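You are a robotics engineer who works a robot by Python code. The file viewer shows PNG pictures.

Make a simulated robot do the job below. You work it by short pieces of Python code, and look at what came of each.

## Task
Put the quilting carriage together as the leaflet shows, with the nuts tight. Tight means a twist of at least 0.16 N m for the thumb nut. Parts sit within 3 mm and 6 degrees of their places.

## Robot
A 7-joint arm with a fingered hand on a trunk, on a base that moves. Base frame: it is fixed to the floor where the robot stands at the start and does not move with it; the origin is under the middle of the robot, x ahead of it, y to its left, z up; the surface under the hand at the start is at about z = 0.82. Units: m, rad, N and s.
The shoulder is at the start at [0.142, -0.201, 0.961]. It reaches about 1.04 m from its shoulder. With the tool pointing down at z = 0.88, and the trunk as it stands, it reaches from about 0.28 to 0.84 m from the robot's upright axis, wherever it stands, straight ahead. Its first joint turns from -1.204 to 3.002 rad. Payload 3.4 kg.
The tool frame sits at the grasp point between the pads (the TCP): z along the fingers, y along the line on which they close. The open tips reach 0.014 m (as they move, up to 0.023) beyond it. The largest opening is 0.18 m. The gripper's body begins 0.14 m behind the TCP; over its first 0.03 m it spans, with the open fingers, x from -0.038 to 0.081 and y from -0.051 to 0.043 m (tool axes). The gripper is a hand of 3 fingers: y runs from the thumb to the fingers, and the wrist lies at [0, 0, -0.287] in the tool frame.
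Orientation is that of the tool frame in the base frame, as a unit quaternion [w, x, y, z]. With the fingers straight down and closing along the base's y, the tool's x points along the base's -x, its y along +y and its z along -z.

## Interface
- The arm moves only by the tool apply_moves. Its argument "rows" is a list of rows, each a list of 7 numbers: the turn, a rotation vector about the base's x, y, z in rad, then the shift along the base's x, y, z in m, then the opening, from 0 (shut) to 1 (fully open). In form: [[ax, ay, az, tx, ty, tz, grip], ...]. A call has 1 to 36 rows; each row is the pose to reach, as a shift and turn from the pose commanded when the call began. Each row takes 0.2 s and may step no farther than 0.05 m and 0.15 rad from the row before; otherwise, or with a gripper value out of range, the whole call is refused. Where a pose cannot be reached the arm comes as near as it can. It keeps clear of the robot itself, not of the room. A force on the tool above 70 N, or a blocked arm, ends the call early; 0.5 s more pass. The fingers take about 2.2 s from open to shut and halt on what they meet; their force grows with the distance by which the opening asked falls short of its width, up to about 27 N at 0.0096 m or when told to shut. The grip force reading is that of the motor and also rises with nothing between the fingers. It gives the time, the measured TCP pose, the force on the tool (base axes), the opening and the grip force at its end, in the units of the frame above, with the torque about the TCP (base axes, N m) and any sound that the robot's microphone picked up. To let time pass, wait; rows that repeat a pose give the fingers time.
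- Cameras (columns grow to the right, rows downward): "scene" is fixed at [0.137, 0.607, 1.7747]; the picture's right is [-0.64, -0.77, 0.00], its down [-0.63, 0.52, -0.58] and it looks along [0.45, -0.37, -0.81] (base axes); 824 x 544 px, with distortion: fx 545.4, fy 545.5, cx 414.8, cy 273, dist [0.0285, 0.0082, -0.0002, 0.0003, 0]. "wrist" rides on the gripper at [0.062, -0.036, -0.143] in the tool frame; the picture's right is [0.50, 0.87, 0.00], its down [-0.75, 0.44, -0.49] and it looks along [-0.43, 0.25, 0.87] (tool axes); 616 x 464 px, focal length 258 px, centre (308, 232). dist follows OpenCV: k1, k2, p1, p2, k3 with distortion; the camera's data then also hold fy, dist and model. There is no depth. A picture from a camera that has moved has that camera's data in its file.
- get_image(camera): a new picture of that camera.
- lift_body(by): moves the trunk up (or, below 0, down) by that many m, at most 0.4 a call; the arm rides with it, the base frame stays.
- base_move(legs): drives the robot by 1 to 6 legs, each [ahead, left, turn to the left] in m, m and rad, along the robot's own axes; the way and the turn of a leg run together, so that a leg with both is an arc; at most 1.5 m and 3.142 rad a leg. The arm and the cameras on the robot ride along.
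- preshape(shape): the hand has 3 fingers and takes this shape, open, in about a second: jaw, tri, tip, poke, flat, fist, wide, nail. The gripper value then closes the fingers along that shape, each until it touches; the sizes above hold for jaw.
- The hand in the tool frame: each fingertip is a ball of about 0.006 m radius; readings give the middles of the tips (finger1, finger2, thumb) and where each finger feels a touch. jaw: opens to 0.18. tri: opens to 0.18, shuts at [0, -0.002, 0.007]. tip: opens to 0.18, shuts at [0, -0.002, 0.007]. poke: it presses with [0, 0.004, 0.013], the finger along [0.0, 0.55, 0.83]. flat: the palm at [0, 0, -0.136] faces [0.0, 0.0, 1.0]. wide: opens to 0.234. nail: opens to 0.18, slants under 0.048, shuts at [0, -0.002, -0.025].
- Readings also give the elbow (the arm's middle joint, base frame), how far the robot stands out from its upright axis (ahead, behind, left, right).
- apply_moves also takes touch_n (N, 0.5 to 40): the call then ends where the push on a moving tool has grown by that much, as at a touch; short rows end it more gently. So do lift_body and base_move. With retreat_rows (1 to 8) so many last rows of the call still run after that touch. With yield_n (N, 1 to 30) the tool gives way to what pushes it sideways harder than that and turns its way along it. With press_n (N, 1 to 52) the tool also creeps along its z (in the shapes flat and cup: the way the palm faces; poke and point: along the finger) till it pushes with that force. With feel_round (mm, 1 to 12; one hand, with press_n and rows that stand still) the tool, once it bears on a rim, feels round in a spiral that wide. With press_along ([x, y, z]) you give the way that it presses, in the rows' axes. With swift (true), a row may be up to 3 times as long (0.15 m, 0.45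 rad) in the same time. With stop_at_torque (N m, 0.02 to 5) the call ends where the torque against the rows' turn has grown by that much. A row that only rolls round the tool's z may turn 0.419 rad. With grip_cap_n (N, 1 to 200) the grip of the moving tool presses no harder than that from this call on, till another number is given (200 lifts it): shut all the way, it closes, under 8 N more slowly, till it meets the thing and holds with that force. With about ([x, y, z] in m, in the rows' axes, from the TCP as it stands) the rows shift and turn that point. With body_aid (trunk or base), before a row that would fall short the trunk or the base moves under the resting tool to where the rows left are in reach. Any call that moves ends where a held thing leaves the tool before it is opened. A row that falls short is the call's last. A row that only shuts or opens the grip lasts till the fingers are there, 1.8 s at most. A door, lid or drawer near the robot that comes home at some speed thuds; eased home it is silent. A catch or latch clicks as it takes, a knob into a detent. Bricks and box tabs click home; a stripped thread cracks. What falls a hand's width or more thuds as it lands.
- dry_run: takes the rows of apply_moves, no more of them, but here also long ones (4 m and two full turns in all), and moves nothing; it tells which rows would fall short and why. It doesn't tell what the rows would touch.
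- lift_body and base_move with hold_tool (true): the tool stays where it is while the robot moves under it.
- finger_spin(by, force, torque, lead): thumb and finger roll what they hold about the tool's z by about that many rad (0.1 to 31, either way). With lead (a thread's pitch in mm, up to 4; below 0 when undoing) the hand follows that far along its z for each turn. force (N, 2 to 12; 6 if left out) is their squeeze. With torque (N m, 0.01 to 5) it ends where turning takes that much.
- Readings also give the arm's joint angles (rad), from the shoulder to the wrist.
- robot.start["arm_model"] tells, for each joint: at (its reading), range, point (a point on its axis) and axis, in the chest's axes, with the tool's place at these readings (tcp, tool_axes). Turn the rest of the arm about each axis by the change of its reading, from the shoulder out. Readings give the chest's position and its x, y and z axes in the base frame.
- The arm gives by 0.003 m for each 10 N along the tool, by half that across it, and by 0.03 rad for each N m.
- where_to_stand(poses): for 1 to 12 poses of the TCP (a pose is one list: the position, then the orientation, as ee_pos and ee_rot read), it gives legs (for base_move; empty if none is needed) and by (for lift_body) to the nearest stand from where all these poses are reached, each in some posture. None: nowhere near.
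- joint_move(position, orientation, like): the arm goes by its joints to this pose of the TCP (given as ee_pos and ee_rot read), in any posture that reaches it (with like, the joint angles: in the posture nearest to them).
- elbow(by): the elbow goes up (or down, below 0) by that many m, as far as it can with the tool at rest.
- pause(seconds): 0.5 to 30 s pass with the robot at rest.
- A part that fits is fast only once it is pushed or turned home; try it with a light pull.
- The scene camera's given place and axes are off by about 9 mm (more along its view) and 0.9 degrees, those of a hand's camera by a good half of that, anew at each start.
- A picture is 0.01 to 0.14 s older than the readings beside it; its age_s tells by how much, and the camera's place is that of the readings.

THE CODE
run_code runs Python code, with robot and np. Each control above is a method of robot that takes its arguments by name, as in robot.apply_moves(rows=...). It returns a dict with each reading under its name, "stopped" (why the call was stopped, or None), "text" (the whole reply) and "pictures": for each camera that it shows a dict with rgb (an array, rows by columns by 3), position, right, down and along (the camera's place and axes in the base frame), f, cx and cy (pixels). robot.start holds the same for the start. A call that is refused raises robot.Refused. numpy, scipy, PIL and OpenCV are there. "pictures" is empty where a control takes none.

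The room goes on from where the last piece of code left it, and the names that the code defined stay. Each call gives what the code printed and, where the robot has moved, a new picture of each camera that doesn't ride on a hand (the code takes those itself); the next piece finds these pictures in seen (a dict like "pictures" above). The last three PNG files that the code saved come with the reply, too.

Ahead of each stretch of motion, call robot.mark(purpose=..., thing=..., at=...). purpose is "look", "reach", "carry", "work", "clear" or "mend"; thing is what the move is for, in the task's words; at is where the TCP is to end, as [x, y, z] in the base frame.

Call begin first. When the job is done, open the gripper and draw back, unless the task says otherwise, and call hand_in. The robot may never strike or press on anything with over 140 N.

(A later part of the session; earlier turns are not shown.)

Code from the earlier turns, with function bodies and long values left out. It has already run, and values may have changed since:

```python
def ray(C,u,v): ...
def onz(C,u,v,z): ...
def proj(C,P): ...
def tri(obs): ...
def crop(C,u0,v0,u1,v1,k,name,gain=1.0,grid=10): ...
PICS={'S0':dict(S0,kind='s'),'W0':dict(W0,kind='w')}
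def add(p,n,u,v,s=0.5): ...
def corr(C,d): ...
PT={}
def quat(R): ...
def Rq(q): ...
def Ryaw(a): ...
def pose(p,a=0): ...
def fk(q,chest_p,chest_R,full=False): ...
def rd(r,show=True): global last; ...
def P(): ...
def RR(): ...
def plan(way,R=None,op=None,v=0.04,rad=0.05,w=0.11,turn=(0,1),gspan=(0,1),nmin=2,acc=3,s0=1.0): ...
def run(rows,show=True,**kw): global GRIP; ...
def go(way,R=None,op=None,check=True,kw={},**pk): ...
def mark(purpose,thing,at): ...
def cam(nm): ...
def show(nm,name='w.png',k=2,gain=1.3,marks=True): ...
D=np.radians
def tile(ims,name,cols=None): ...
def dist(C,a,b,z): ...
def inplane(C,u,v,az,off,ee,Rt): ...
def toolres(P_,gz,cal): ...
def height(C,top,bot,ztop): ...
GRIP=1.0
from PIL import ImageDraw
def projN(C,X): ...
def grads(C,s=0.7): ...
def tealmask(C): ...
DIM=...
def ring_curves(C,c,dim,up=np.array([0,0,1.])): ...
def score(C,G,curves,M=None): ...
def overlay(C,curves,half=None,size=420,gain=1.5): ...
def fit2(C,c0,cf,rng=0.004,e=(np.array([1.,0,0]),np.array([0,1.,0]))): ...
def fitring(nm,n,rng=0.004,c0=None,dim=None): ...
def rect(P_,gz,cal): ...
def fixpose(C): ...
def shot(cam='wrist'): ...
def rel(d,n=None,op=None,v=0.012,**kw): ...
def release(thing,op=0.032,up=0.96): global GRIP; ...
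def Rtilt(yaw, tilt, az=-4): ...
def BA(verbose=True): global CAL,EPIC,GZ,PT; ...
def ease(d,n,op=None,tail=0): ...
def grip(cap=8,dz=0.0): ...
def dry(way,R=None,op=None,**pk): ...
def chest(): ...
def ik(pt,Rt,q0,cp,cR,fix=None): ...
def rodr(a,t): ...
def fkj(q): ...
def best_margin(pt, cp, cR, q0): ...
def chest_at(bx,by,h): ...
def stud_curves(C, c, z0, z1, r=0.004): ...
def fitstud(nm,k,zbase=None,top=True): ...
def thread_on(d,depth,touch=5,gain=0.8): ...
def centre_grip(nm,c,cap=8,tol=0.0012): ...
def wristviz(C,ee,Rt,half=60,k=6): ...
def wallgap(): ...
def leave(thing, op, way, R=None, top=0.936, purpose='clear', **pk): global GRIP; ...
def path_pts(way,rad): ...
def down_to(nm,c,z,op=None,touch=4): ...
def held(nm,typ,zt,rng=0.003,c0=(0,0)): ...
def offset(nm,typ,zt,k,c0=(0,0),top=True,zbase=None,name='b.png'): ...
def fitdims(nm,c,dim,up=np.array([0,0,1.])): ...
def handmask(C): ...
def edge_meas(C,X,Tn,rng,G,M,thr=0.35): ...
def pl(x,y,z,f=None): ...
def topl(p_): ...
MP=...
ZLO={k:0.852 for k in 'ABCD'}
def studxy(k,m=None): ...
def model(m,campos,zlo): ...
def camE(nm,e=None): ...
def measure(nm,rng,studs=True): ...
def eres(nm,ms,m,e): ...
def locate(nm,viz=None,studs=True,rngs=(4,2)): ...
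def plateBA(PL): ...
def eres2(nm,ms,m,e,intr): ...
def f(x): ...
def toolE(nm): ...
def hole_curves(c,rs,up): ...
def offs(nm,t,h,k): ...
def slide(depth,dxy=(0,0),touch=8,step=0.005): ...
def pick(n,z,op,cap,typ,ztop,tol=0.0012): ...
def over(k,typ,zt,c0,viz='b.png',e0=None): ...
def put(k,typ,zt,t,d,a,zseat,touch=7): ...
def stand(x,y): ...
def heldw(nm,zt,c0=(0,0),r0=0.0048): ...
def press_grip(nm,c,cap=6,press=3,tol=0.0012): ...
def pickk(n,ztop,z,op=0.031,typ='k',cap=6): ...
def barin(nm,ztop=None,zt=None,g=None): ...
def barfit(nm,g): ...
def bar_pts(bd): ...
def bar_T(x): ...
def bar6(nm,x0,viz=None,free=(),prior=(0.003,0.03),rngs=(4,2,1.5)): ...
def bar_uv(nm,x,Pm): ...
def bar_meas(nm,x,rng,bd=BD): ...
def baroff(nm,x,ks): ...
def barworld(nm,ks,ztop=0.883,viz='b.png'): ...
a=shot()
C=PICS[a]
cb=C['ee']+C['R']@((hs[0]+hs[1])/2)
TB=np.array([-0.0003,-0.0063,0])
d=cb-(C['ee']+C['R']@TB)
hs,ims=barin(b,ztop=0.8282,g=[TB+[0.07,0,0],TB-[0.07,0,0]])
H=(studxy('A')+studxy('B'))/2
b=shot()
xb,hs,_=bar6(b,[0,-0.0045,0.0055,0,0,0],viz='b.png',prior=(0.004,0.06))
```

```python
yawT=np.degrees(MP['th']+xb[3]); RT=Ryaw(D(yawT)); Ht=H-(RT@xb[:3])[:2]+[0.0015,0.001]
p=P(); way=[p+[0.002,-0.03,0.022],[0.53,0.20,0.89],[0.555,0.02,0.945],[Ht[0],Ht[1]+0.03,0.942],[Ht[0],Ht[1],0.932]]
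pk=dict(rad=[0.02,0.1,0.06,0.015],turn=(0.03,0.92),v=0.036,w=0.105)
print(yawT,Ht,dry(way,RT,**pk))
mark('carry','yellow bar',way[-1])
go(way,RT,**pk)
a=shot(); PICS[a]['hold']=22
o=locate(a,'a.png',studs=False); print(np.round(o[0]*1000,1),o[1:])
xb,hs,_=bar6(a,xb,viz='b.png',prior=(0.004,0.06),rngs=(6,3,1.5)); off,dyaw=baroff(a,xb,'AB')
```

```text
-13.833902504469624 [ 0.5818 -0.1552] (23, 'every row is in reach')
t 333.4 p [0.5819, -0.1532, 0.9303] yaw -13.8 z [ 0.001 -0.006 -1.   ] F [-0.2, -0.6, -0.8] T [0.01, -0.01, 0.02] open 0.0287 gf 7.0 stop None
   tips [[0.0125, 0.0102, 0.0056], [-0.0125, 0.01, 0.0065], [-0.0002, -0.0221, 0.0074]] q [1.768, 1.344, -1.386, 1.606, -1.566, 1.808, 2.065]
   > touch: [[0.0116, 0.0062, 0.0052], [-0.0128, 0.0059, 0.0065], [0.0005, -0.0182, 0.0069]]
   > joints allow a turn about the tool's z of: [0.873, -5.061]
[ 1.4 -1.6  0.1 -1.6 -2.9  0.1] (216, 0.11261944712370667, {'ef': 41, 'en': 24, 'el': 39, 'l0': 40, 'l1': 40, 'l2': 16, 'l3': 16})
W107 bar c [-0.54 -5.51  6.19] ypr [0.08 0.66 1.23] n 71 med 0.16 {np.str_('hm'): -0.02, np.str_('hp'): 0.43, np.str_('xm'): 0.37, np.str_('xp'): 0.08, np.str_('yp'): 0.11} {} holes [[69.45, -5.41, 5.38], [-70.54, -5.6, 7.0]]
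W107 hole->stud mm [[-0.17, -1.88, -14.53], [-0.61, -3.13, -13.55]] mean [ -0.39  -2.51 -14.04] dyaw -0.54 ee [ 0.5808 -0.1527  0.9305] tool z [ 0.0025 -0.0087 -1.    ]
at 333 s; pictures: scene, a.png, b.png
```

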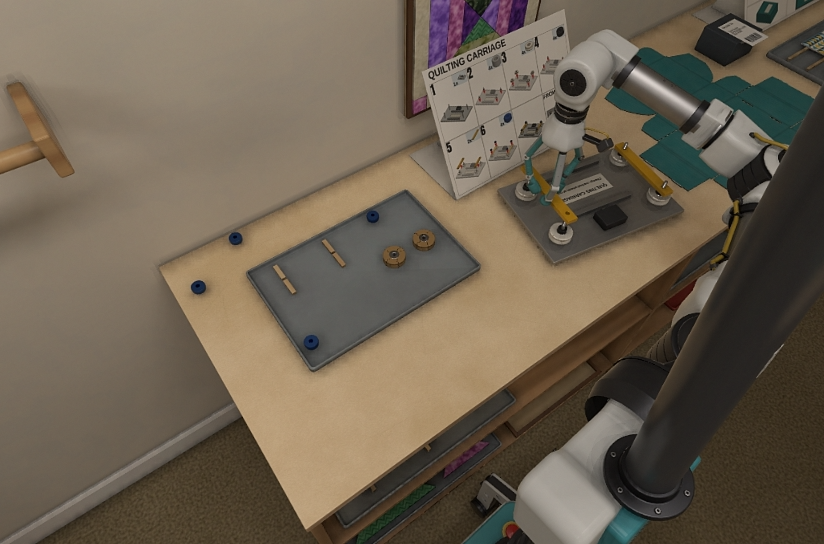

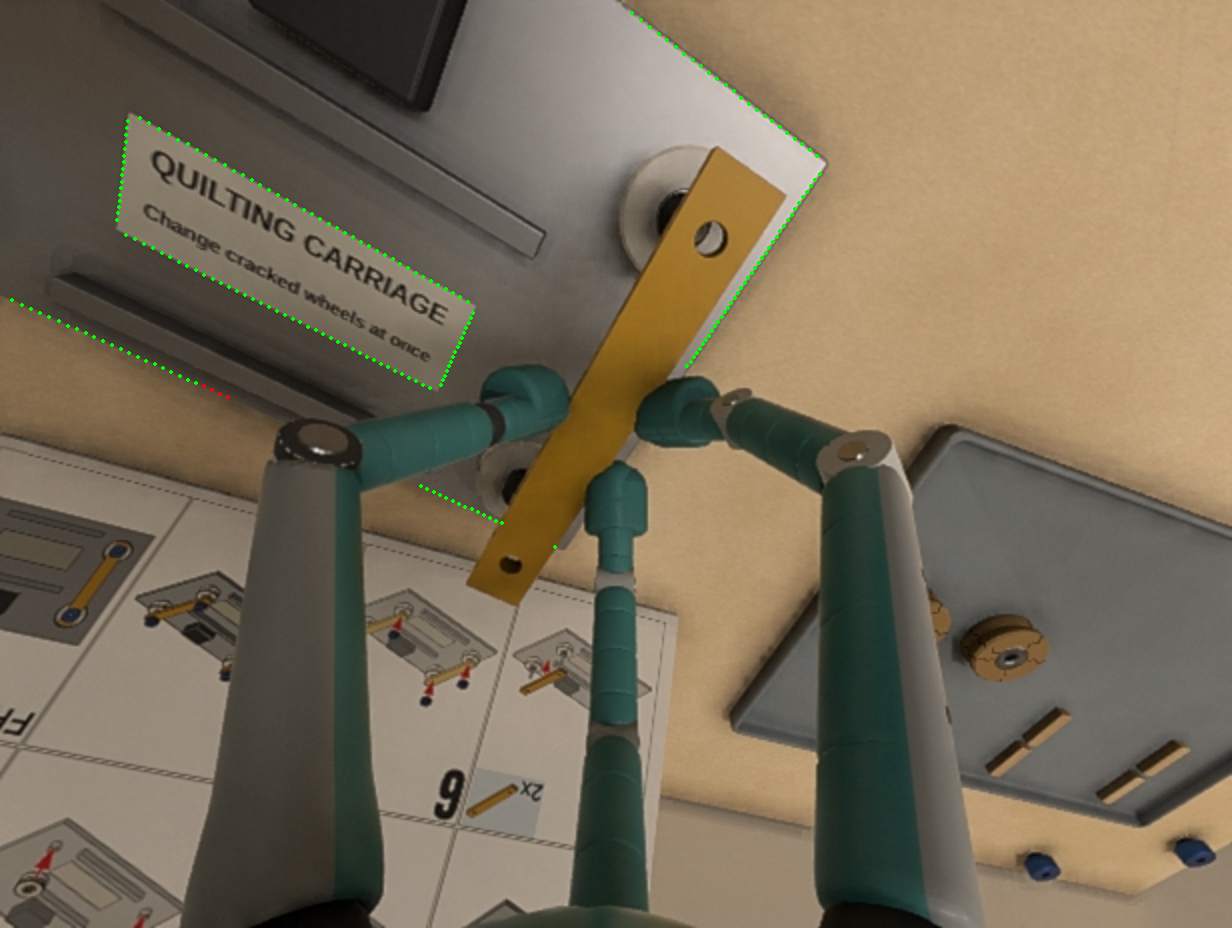

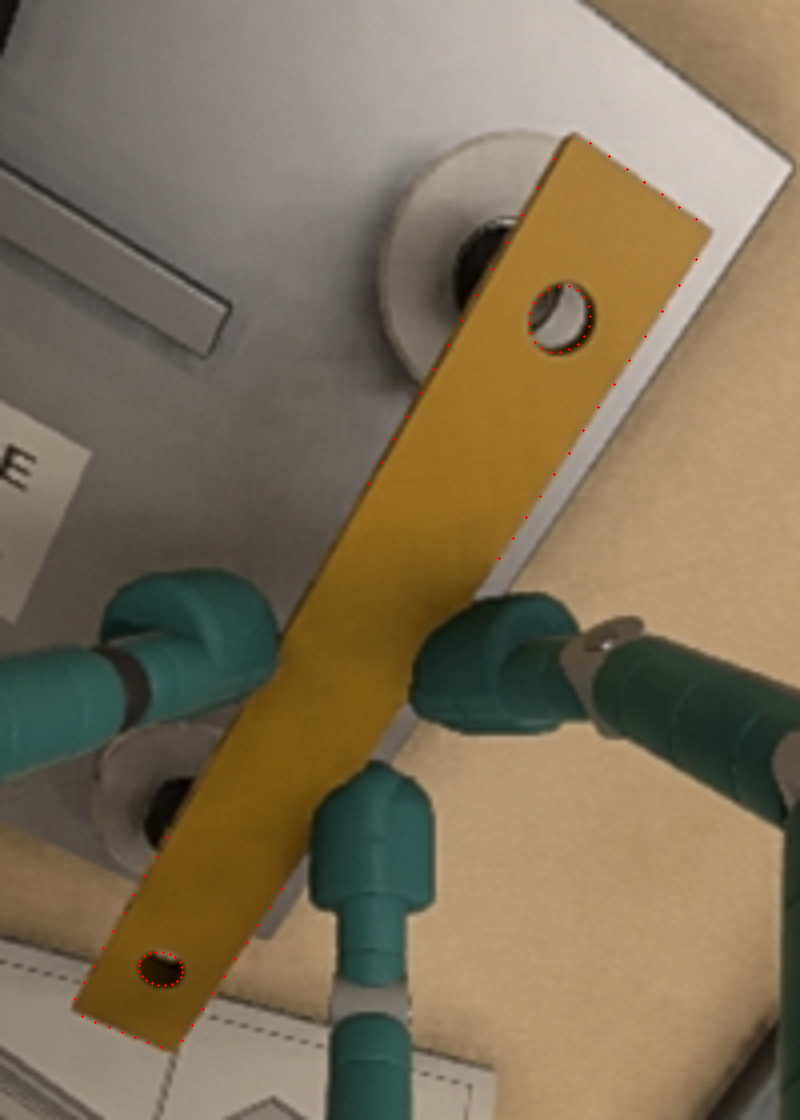

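```python
m=off.mean(0); dx,dy=float(m[0]*0.85),float(m[1]*0.85)
run([[0,0,float(dyaw*0.6),dx*0.6,dy*0.6,-0.005,GRIP],[0,0,float(dyaw),dx,dy,-0.010,GRIP]])
a2=shot(); PICS[a2]['hold']=22; PICS[a2]['e']=PICS[a]['e'].copy()
o=locate(a2,None,studs=False); print(np.round(o[0]*1000,1),o[1:])
xb2,hs,_=bar6(a2,xb,prior=(0.004,0.06)); off,dyaw=baroff(a2,xb2,'AB')
def holeview(nm,ks,x):
    ims=[]
    for k,s_ in zip(ks,(1,-1)):
        u=bar_uv(nm,x,np.array([[s_*0.07,0,0]]))[0]; u0,v0=int(u[0])-22,int(u[1])-22
        I=crop(PICS[nm],u0,v0,u0+44,v0+44,12,None,1.4,5); dd=ImageDraw.Draw(I); tt=np.linspace(0,2*np.pi,30)
        for q in np.asarray(proj(camE(nm),np.r_[studxy(k),MP['zt']]+MP['rt']*np.c_[np.cos(tt),np.sin(tt),0*tt])).T:
            X,Y=(q-[u0,v0]+0.5)*12; dd.ellipse([X-1,Y-1,X+1,Y+1],fill=(0,255,0))
        ims.append(I)
    tile(ims,'b.png')
holeview(a2,'AB',xb2)
```

```text
t 334.2 p [0.5814, -0.1571, 0.9199] yaw -14.7 z [-0.001 -0.006 -1.   ] F [-0.4, 0.3, -1.2] T [0.0, -0.01, -0.01] open 0.0287 gf 7.1 stop None
   tips [[0.0125, 0.0102, 0.0056], [-0.0125, 0.01, 0.0065], [-0.0002, -0.0221, 0.0074]] q [1.749, 1.353, -1.391, 1.606, -1.567, 1.787, 2.073]
   > touch: [[0.0117, 0.0063, 0.0063], [-0.0132, 0.0059, 0.0053], [0.0001, -0.0189, 0.0081]]
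   > joints allow a turn about the tool's z of: [0.873, -5.061]
[ 1.9 -1.8 -0.5 -1.7 -0.2 -3.3] (202, 0.11151593550382982, {'ef': 34, 'en': 23, 'el': 34, 'l0': 40, 'l1': 39, 'l2': 16, 'l3': 16})
W108 bar c [-0.47 -5.52  6.42] ypr [ 0.1   0.51 -0.25] n 72 med 0.2 {np.str_('hm'): -0.07, np.str_('hp'): 0.38, np.str_('xm'): 0.31, np.str_('xp'): 0.12, np.str_('yp'): 0.12} {} holes [[69.52, -5.4, 5.8], [-70.47, -5.65, 7.05]]
W108 hole->stud mm [[0.17, -1.38, -5.2], [0.26, -0.55, -4.29]] mean [ 0.22 -0.96 -4.75] dyaw 0.34 ee [ 0.5803 -0.1545  0.9215] tool z [ 0.0006 -0.0073 -1.    ]
at 334 s; pictures: scene, b.png
```

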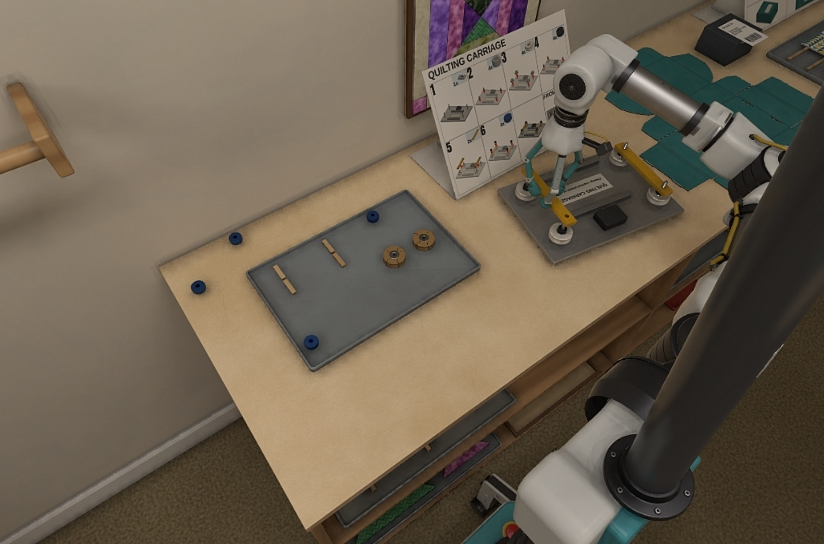

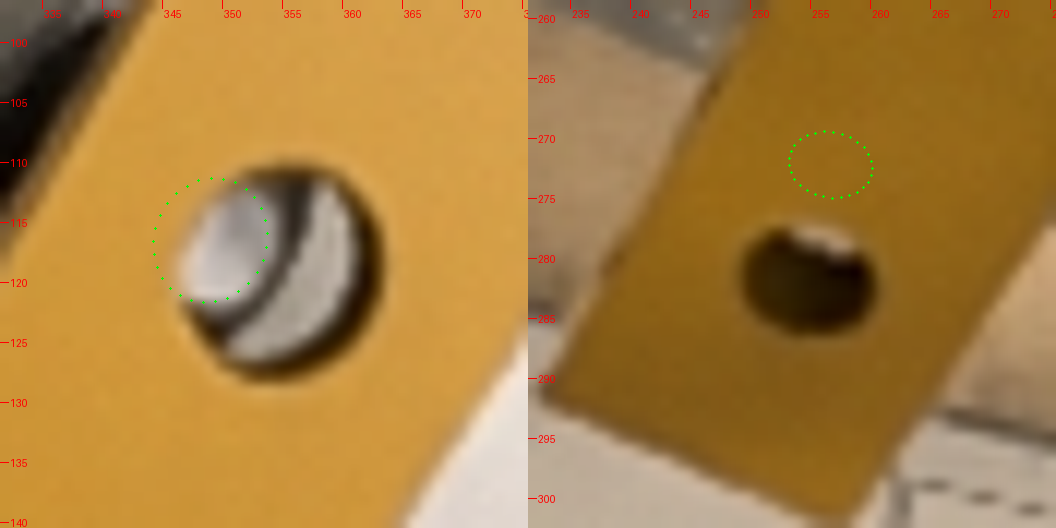

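```python
m=off.mean(0); dx,dy=float(m[0]*0.9),float(m[1]*0.9); ry=float(dyaw*0.6)
r=run([[0,0,ry,dx,dy,z,GRIP] for z in (-0.001,-0.003,-0.006,-0.009,-0.013)],touch_n=4)
a3=shot(); PICS[a3]['hold']=22; PICS[a3]['e']=PICS[a2]['e'].copy()
o=locate(a3,None,studs=False); print(np.round(o[0]*1000,1),o[1:])
xb3,hs,_=bar6(a3,xb2,prior=(0.006,0.1),rngs=(6,3,1.5)); off,dyaw=baroff(a3,xb3,'AB'); holeview(a3,'AB',xb3)
```

```text
t 335.7 p [0.5808, -0.1565, 0.9072] yaw -14.3 z [-0.002 -0.004 -1.   ] F [0.1, -0.2, -1.3] T [0.03, 0.0, 0.03] open 0.0287 gf 6.8 stop None
   tips [[0.0125, 0.0102, 0.0056], [-0.0123, 0.0098, 0.0056], [-0.0002, -0.0221, 0.0074]] q [1.726, 1.358, -1.398, 1.607, -1.573, 1.759, 2.061]
   > touch: [[0.0115, 0.0068, 0.0058], [-0.0114, 0.0061, 0.0066], [-0.0003, -0.0181, 0.0073]]
   > joints allow a turn about the tool's z of: [0.873, -5.061]
[ 1.8 -0.9 -2.3 -2.2 -0.4 -1.7] (193, 0.10857163193962084, {'ef': 32, 'en': 22, 'el': 32, 'l0': 40, 'l1': 37, 'l2': 14, 'l3': 16})
W109 bar c [-0.37 -5.37  6.38] ypr [0.14 0.23 2.07] n 74 med 0.1 {np.str_('hm'): 0.11, np.str_('hp'): 0.3, np.str_('xm'): 0.36, np.str_('xp'): 0.05, np.str_('yp'): 0.13} {} holes [[69.63, -5.2, 6.1], [-70.37, -5.53, 6.66]]
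W109 hole->stud mm [[-0.15, 0.45, 7.51], [-0.31, 0.31, 7.8]] mean [-0.23  0.38  7.66] dyaw -0.07 ee [ 0.5808 -0.1557  0.909 ] tool z [ 0.0004 -0.006  -1.    ]
at 336 s; pictures: scene, b.png
```

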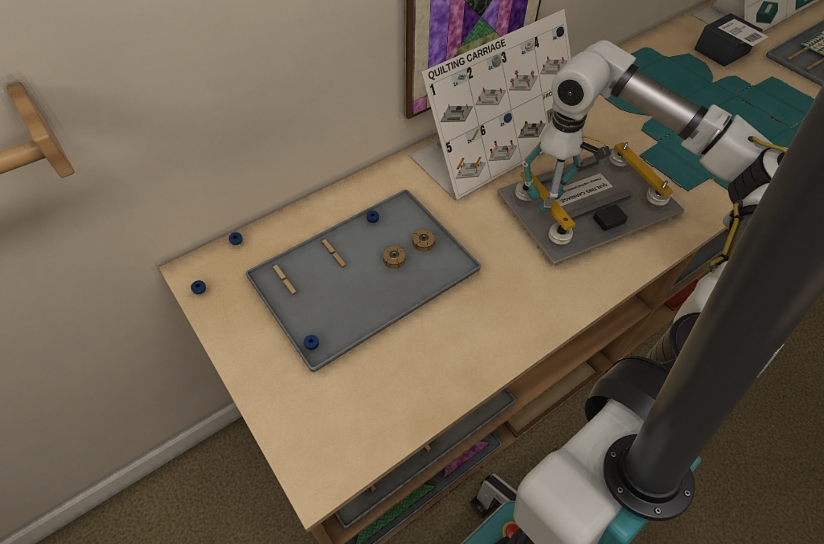

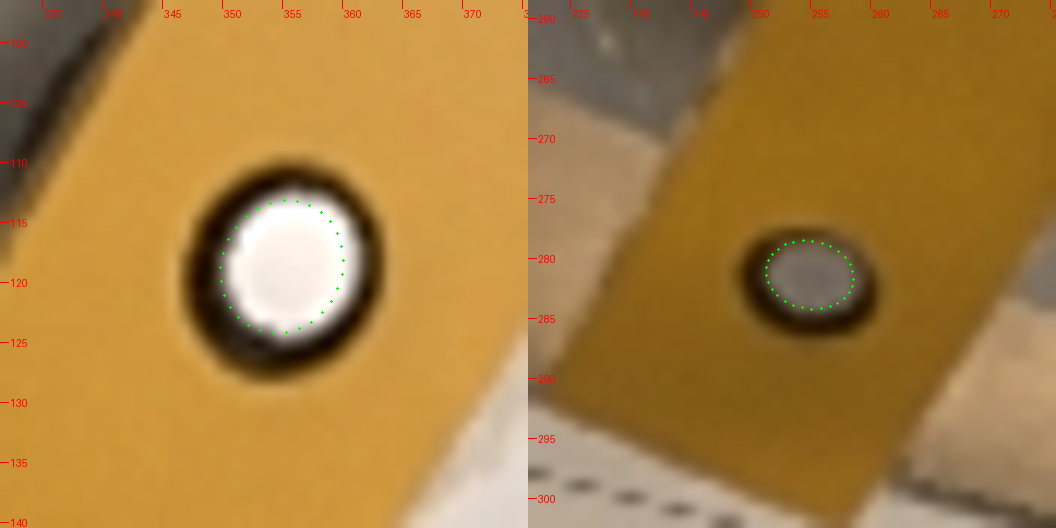

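```python
slide(0.021,touch=5)
a4=shot(); PICS[a4]['hold']=22; PICS[a4]['e']=PICS[a3]['e'].copy()
o=locate(a4,None,studs=False); print(np.round(o[0]*1000,1),o[1:])
xb4,hs,_=bar6(a4,xb3,prior=(0.006,0.1),rngs=(4,2,1.5),viz='b.png'); off,dyaw=baroff(a4,xb4,'AB')
```

```text
t 337.0 p [0.5815, -0.1572, 0.9006] yaw -14.3 z [-0.002 -0.004 -1.   ] F [-0.3, -0.3, -1.0] T [0.01, -0.03, 0.06] open 0.0287 gf 7.2 stop stopped in row 4: the force on the tool changed by as much as was asked; the commanded pose now lies on the row's line, as far along as the tool got
   tips [[0.0107, 0.01, 0.005], [-0.0111, 0.0091, 0.0051], [-0.0002, -0.0221, 0.0074]] q [1.71, 1.361, -1.398, 1.611, -1.576, 1.744, 2.059]
   > touch: [[0.0114, 0.0064, 0.0061], [-0.0116, 0.0058, 0.0046], [0.0009, -0.018, 0.0069]]
   > joints allow a turn about the tool's z of: [0.873, -5.061]
   > stopped in row 4: the force on the tool changed by as much as was asked; the commanded pose now lies on the row's line, as far along as the tool got
[-0.2 -0.6 -1.4  0.3 -2.1 -2.3] (186, 0.10310253013019434, {'ef': 32, 'en': 21, 'el': 30, 'l0': 40, 'l1': 35, 'l2': 12, 'l3': 16})
W110 bar c [-0.4  -5.41  5.4 ] ypr [ 0.24 -0.5  -1.38] n 63 med 0.14 {np.str_('hm'): 0.41, np.str_('hp'): 0.39, np.str_('xm'): -0.11, np.str_('xp'): 0.06, np.str_('yp'): 0.01} {} holes [[69.6, -5.12, 6.01], [-70.4, -5.71, 4.79]]
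W110 hole->stud mm [[-0.3, 0.46, 16.58], [-0.41, 0.51, 15.27]] mean [-0.36  0.49 15.93] dyaw 0.01 ee [ 0.5807 -0.1562  0.8998] tool z [-0.001  -0.0067 -1.    ]
at 337 s; pictures: scene, b.png
```

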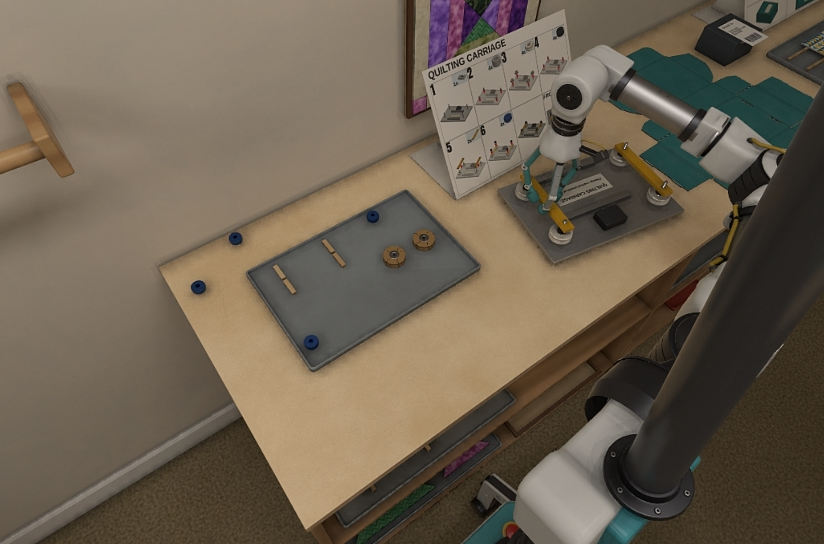

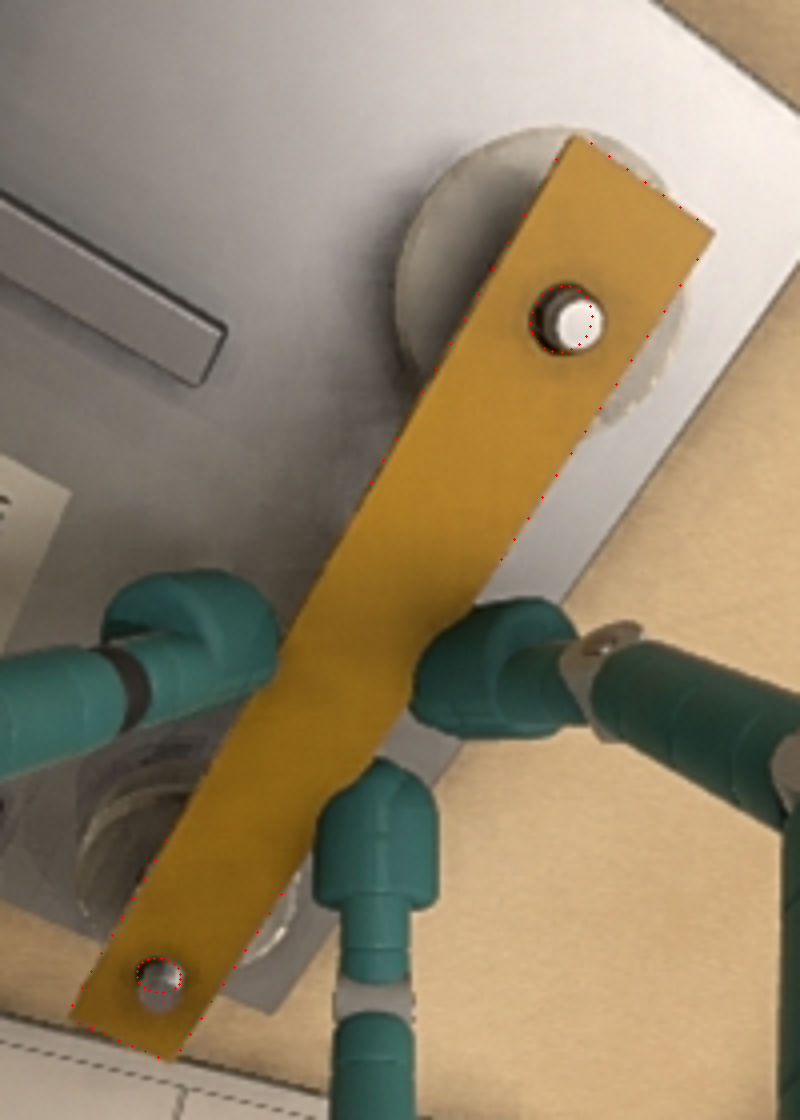

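```python
slide(0.013,dxy=(-0.0003,0.0004),touch=8,step=0.004)
a5=shot(); PICS[a5]['hold']=22; PICS[a5]['e']=PICS[a4]['e'].copy()
o=locate(a5,None,studs=False); print(np.round(o[0]*1000,1),o[1:])
xb5,hs,_=bar6(a5,xb4,prior=(0.006,0.1),rngs=(4,2,1.5),viz='b.png'); off,dyaw=baroff(a5,xb5,'AB')
```

```text
t 338.2 p [0.5817, -0.1559, 0.8896] yaw -14.4 z [-0.001 -0.006 -1.   ] F [-0.4, -0.9, 3.9] T [-0.08, 0.02, 0.02] open 0.0288 gf 7.1 stop None
   tips [[0.0107, 0.01, 0.005], [-0.0109, 0.01, 0.0046], [-0.0002, -0.0221, 0.0074]] q [1.689, 1.363, -1.403, 1.616, -1.581, 1.719, 2.063]
   > touch: [[0.0105, 0.0054, 0.0059], [-0.0106, 0.0065, 0.0052], [-0.0001, -0.0177, 0.0068]]
   > joints allow a turn about the tool's z of: [0.873, -5.061]
[ 1.4 -2.4 -2.7 -2.9  0.7 -1.1] (178, 0.11455661435746949, {'ef': 30, 'en': 20, 'el': 29, 'l0': 40, 'l1': 33, 'l2': 10, 'l3': 16})
W111 bar c [-0.63 -5.46  4.63] ypr [0.19 0.31 0.16] n 50 med 0.09 {np.str_('hm'): 0.16, np.str_('hp'): 0.44, np.str_('xp'): 0.06, np.str_('yp'): 0.03} {} holes [[69.37, -5.23, 4.25], [-70.63, -5.7, 5.01]]
W111 hole->stud mm [[-0.13, -0.48, 24.7], [-0.27, -0.53, 24.88]] mean [-0.2  -0.51 24.79] dyaw -0.03 ee [ 0.5804 -0.1549  0.8902] tool z [ 0.0026 -0.0068 -1.    ]
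at 338 s; pictures: scene, b.png
```

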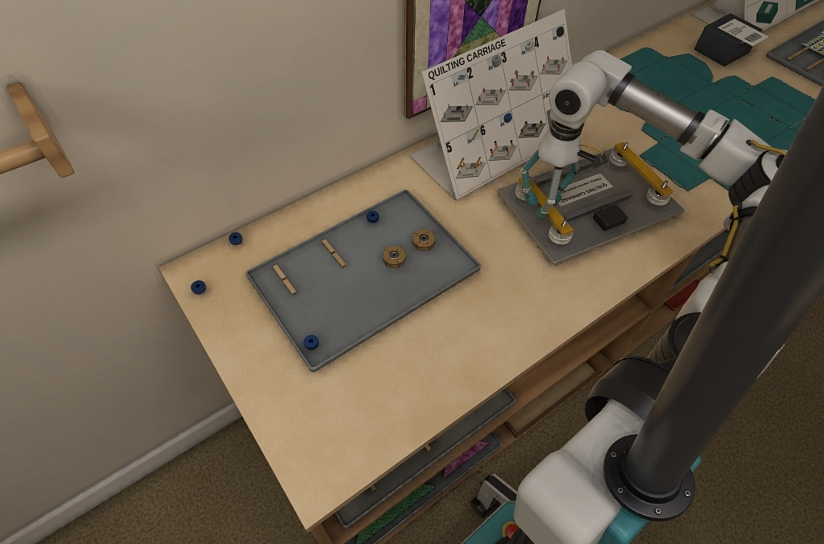

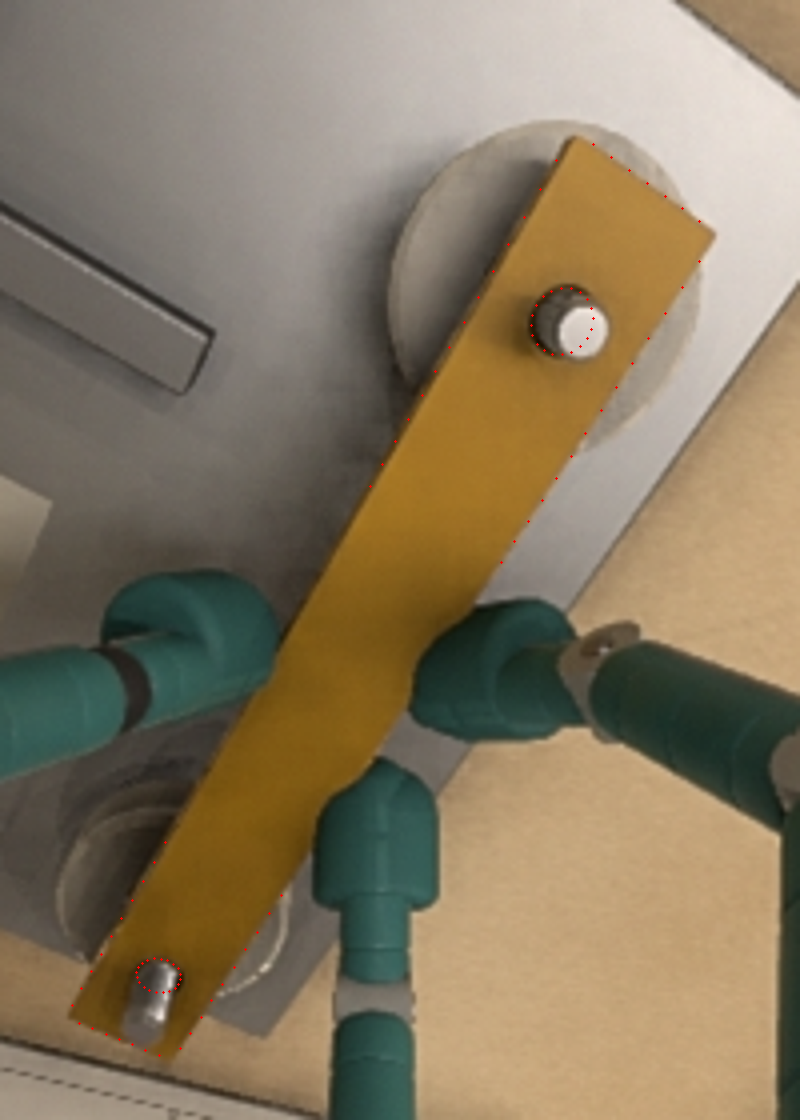

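```python
release('yellow bar',0.042,0.935)
ZLO['A']=ZLO['B']=0.887; ZLO['C']=ZLO['D']=0.887
a=shot(); o=locate(a,None); print(np.round(o[0]*1000,1),o[1:])
barworld(a,'AB',0.885)
print({k:np.round(v,4).tolist() for k,v in PT.items() if k[0] in 'nto'})
s=shot('scene'); tile([crop(PICS[s],340,180,420,260,7,None,1.3,10),crop(PICS[s],272,300,352,380,7,None,1.3,10)],'a.png')
Cs=cam(s)
for uv in [(405,191),(248,271),(313,369),(480,267)]: print(uv,onz(Cs,*uv,0.836))
```

```text
t 341.6 p [0.5823, -0.1557, 0.9327] yaw -14.3 z [-0.002 -0.004 -1.   ] F [-0.5, 0.0, -0.1] T [0.0, 0.01, 0.03] open 0.0424 gf 0.1 stop None
   tips [[0.0235, 0.0142, 0.0072], [-0.0241, 0.0143, 0.0067], [-0.0003, -0.0276, 0.0071]] q [1.745, 1.344, -1.353, 1.595, -1.569, 1.822, 2.063]
   > joints allow a turn about the tool's z of: [0.873, -5.061]
[ 1.3 -0.9 -0.4 -0.6 -2.   0.9] (246, 0.0911352597834943, {'ef': 45, 'en': 25, 'el': 44, 'l0': 40, 'l1': 39, 'l2': 16, 'l3': 16})
W112 bar c [-1.06 -6.32 48.6 ] ypr [0.25 0.55 1.82] n 58 med 0.11 {np.str_('hm'): 0.21, np.str_('hp'): 0.31, np.str_('xp'): 0.07, np.str_('yp'): 0.07} {} holes [[68.93, -6.02, 47.94], [-71.06, -6.62, 49.27]]
holes world [[0.5125, -0.1436, 0.8858], [0.648, -0.1788, 0.8845]] studs [[0.5118, -0.1434], [0.6472, -0.1785]]
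{'n1': [0.8256, 0.1326, 0.8404], 'n2': [0.9692, 0.4024, 0.8353], 'n3': [0.9027, 0.5254, 0.8353], 'n4': [0.6459, 0.4201, 0.8404], 'o1': [0.702, 0.086, 0.8411], 'o2': [0.7064, 0.1655, 0.841], 'tFR': [0.8443, 0.0209, 0.8309], 'tNR': [0.5723, 0.0391, 0.8309]}
(405, 191) [0.8381 0.0258 0.836 ]
(248, 271) [0.8683 0.4276 0.836 ]
(313, 369) [0.5949 0.449  0.836 ]
(480, 267) [0.5658 0.0433 0.836 ]
at 342 s; pictures: scene, b.png, a.png
```

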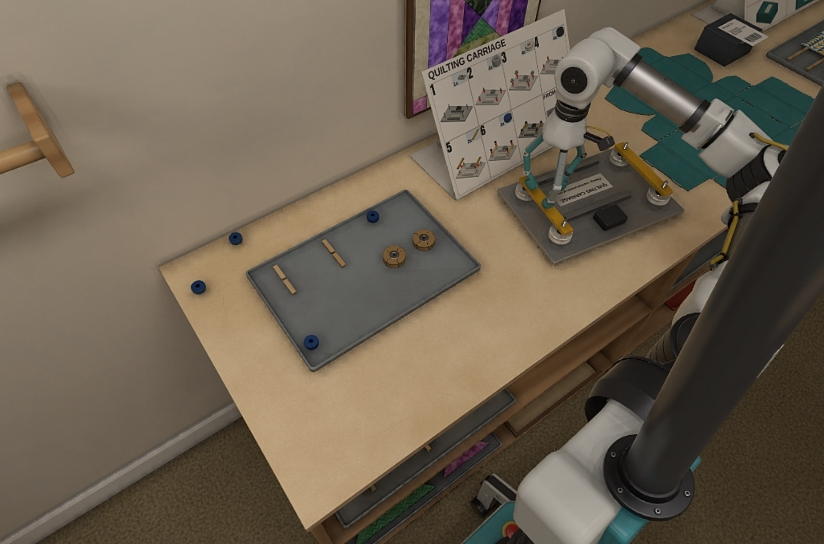

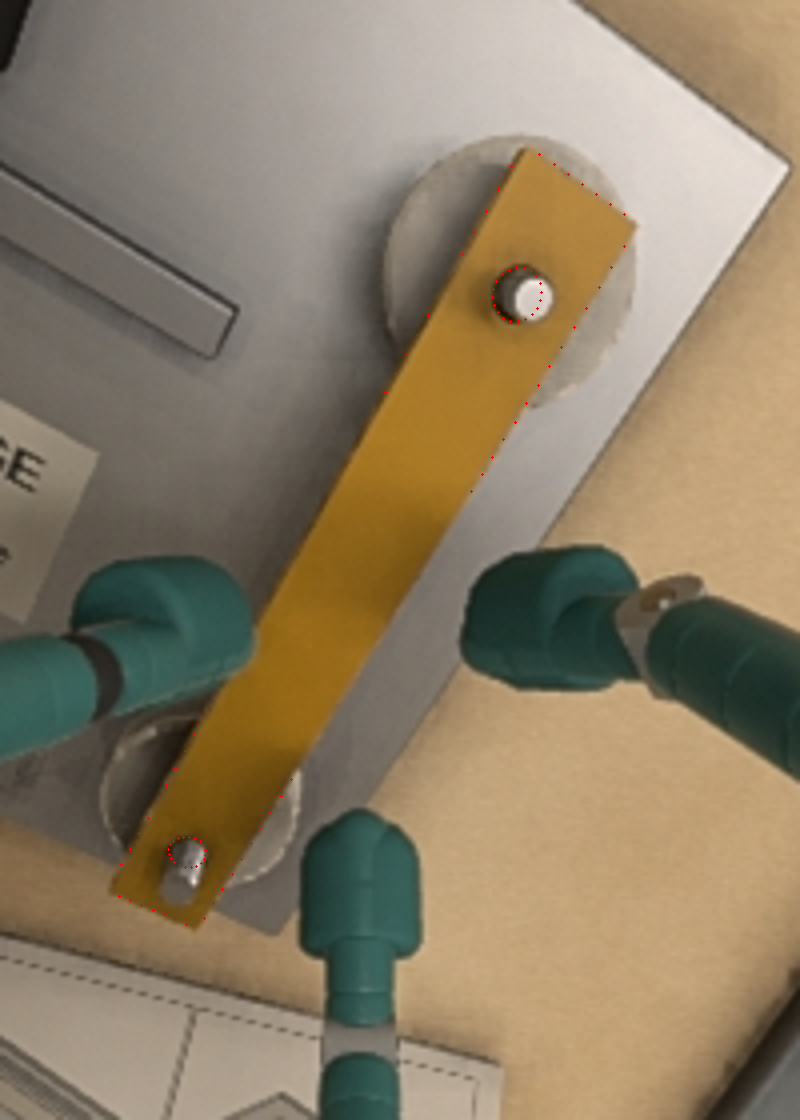

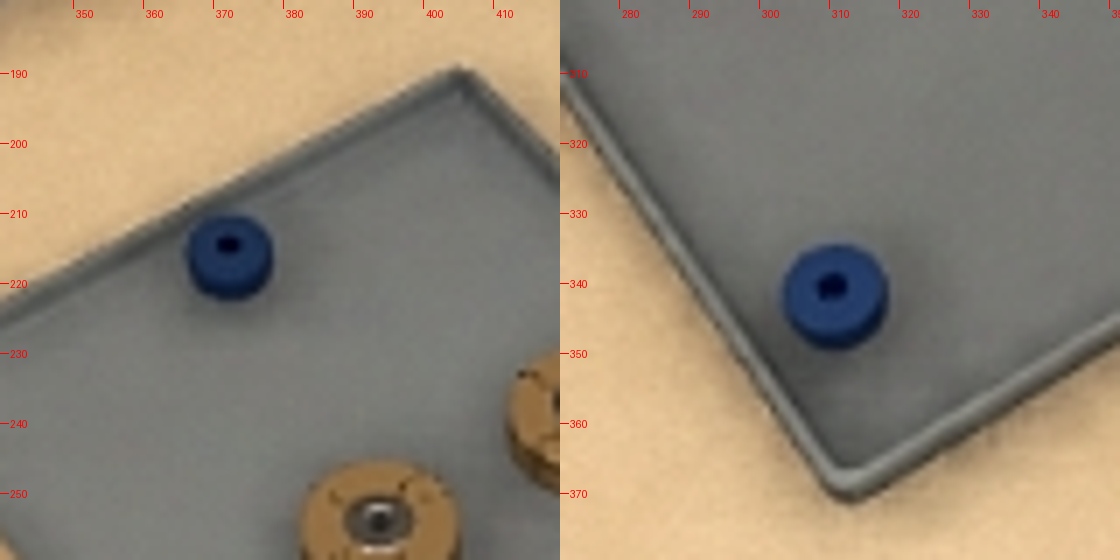

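```python
Rn=Ryaw(D(25.7)); n=PT['n1']
way=[[0.66,0.0,0.945],[n[0]-0.03,n[1]-0.015,0.90],[n[0],n[1],0.872]]
pk=dict(rad=[0.08,0.04],turn=(0.05,0.9),v=0.046)
print(dry(way,Rn,0.038,**pk))
mark('reach','thumb nut',[n[0],n[1],0.842])
go(way,Rn,0.038,**pk)
a=shot(); show(a,'w.png',marks=False)
c,uv,I=fitring(a,'n1',0.005); I.save('a.png')
```

```text
(11, 'every row is in reach')
t 345.0 p [0.8245, 0.1316, 0.8716] yaw 25.5 z [ 0.003  0.005 -1.   ] F [0.0, 0.2, 0.4] T [0.0, 0.0, -0.05] open 0.0374 gf 0.0 stop None
   tips [[0.0219, 0.0133, 0.0083], [-0.0218, 0.0136, 0.0066], [0.0, -0.026, 0.0068]] q [1.712, 0.419, -1.424, 0.805, -1.676, 1.669, 1.494]
   > joints allow a turn about the tool's z of: [1.396, -4.363]
W114 n1 [0.8259 0.1328 0.8404] d [0.4 0.2] px [305.1 204.2]
at 345 s; pictures: scene, w.png, a.png
```

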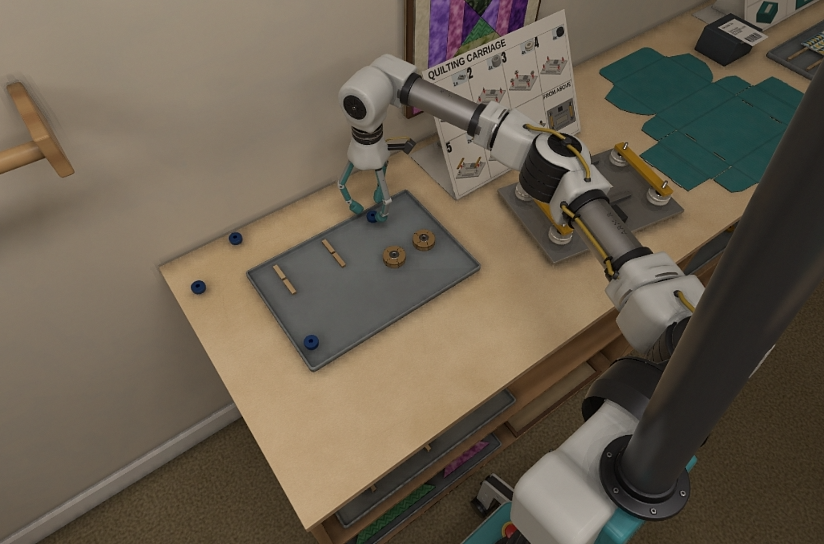

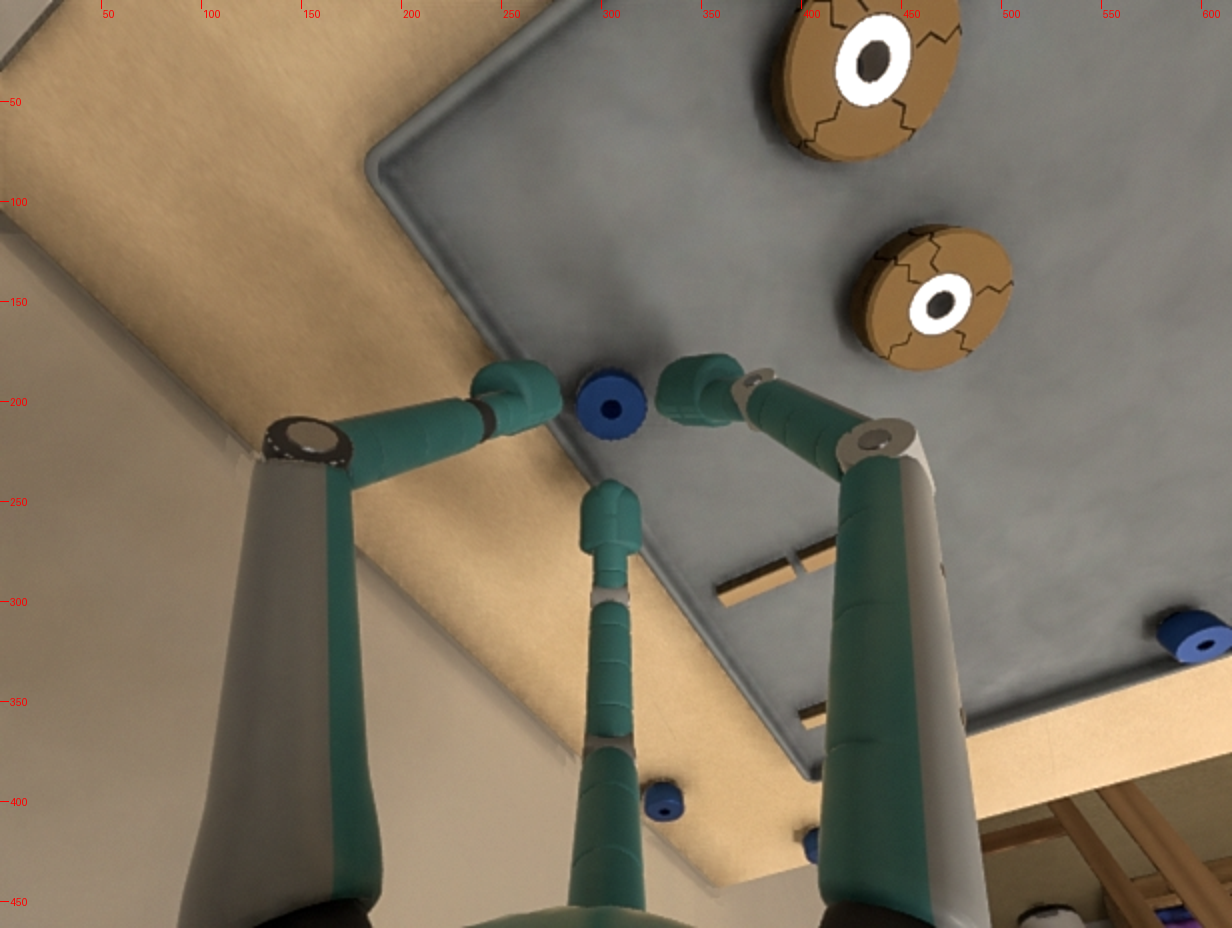

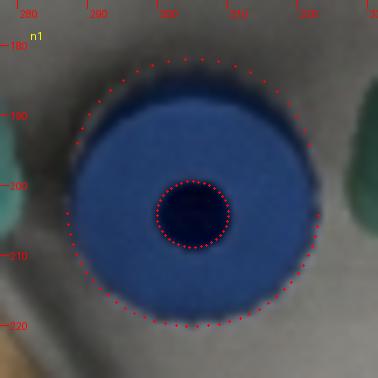

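```python
Ca=cam(a)
tile([crop(PICS[a],270,170,340,240,8,None,2.2,5),crop(PICS[a],566,290,616,340,11,None,1.8,5)],'a.png')
nrm=np.array([np.cos(D(-4.3)),np.sin(D(-4.3)),0])
I=crop(PICS[a],170,60,340,260,6,None,1.6,10); dd=ImageDraw.Draw(I); tg=np.array([-nrm[1],nrm[0],0])
for off_,z,col in[(0.018,0.825,(255,0,0)),(0.020,0.832,(0,255,0)),(0.024,0.832,(0,0,255))]:
    for s_ in np.linspace(-0.1,0.03,27):
        q=c+nrm*off_+tg*s_; q[2]=z; X,Y=(proj(Ca,q)-[170,60]+0.5)*6; dd.ellipse([X-1.5,Y-1.5,X+1.5,Y+1.5],fill=col)
I.save('b.png')
```

```text
at 345 s; pictures: a.png, b.png
```

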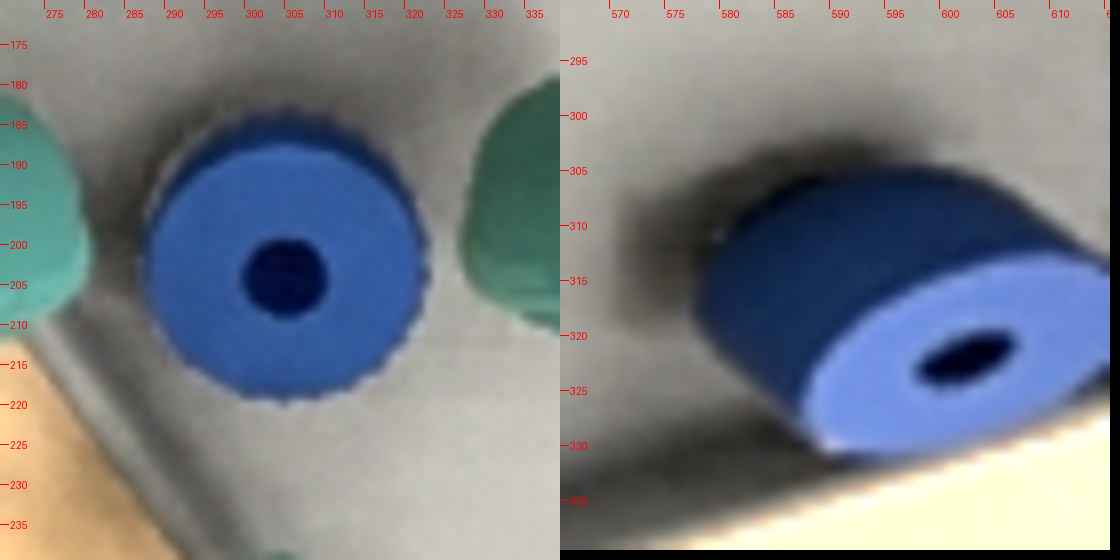

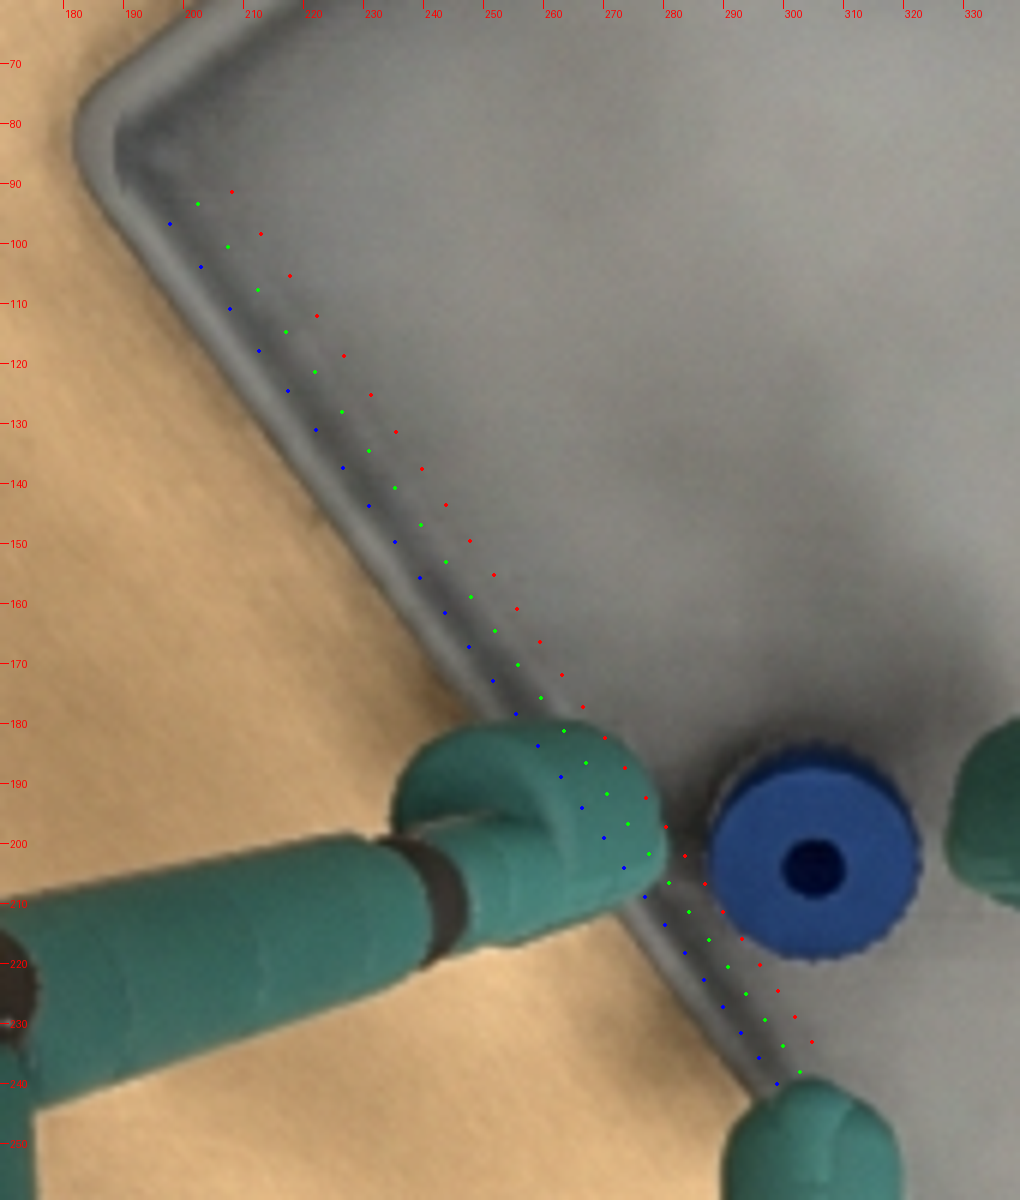

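```python
DIM['n']=(0.0139,0.004,0.009); HN=0.0154
t,ZT=pick('n1',0.843,0.037,6,'n',0.8404); print(ZT)
```

```text
W115 n1 [0.826  0.1329 0.8404] d [0.4 0.3] px [305.1 204.3]
down by [-0.0006  0.0003 -0.0285]
t 346.7 p [0.825, 0.1314, 0.8433] yaw 25.5 z [ 0.003  0.005 -1.   ] F [0.0, -0.5, 0.8] T [0.01, 0.03, 0.03] open 0.0369 gf 0.1 stop None
   tips [[0.0219, 0.0133, 0.0083], [-0.0218, 0.0136, 0.0066], [0.0, -0.0253, 0.0063]] q [1.674, 0.424, -1.431, 0.815, -1.684, 1.628, 1.499]
   > joints allow a turn about the tool's z of: [1.396, -4.363]
W116 n1 [0.8266 0.1335 0.8404] d [0.7 0.7] px [304.4 222. ]
off centre [-0.8  0.8]
t 348.1 p [0.8248, 0.1318, 0.8431] yaw 25.5 z [ 0.003  0.005 -1.   ] F [-0.7, 0.7, 0.6] T [0.0, -0.01, 0.02] open 0.0245 gf 6.0 stop None
   tips [[0.0149, 0.0087, 0.0069], [-0.0169, 0.01, 0.0065], [-0.001, -0.0174, 0.0073]] q [1.674, 0.424, -1.431, 0.817, -1.684, 1.628, 1.501]
   > mean force: [0.07, 0.05, 0.45]
   > touch: [[0.0121, 0.007, 0.0067], [-0.0128, 0.0072, 0.0069], [0.0002, -0.0145, 0.0075]]
   > joints allow a turn about the tool's z of: [1.396, -4.363]
W117 held top centre, tool [-2.36  1.65  2.96] px [303.9 223.1]
0.002964508082753503
at 348 s; pictures: scene, a.png
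```

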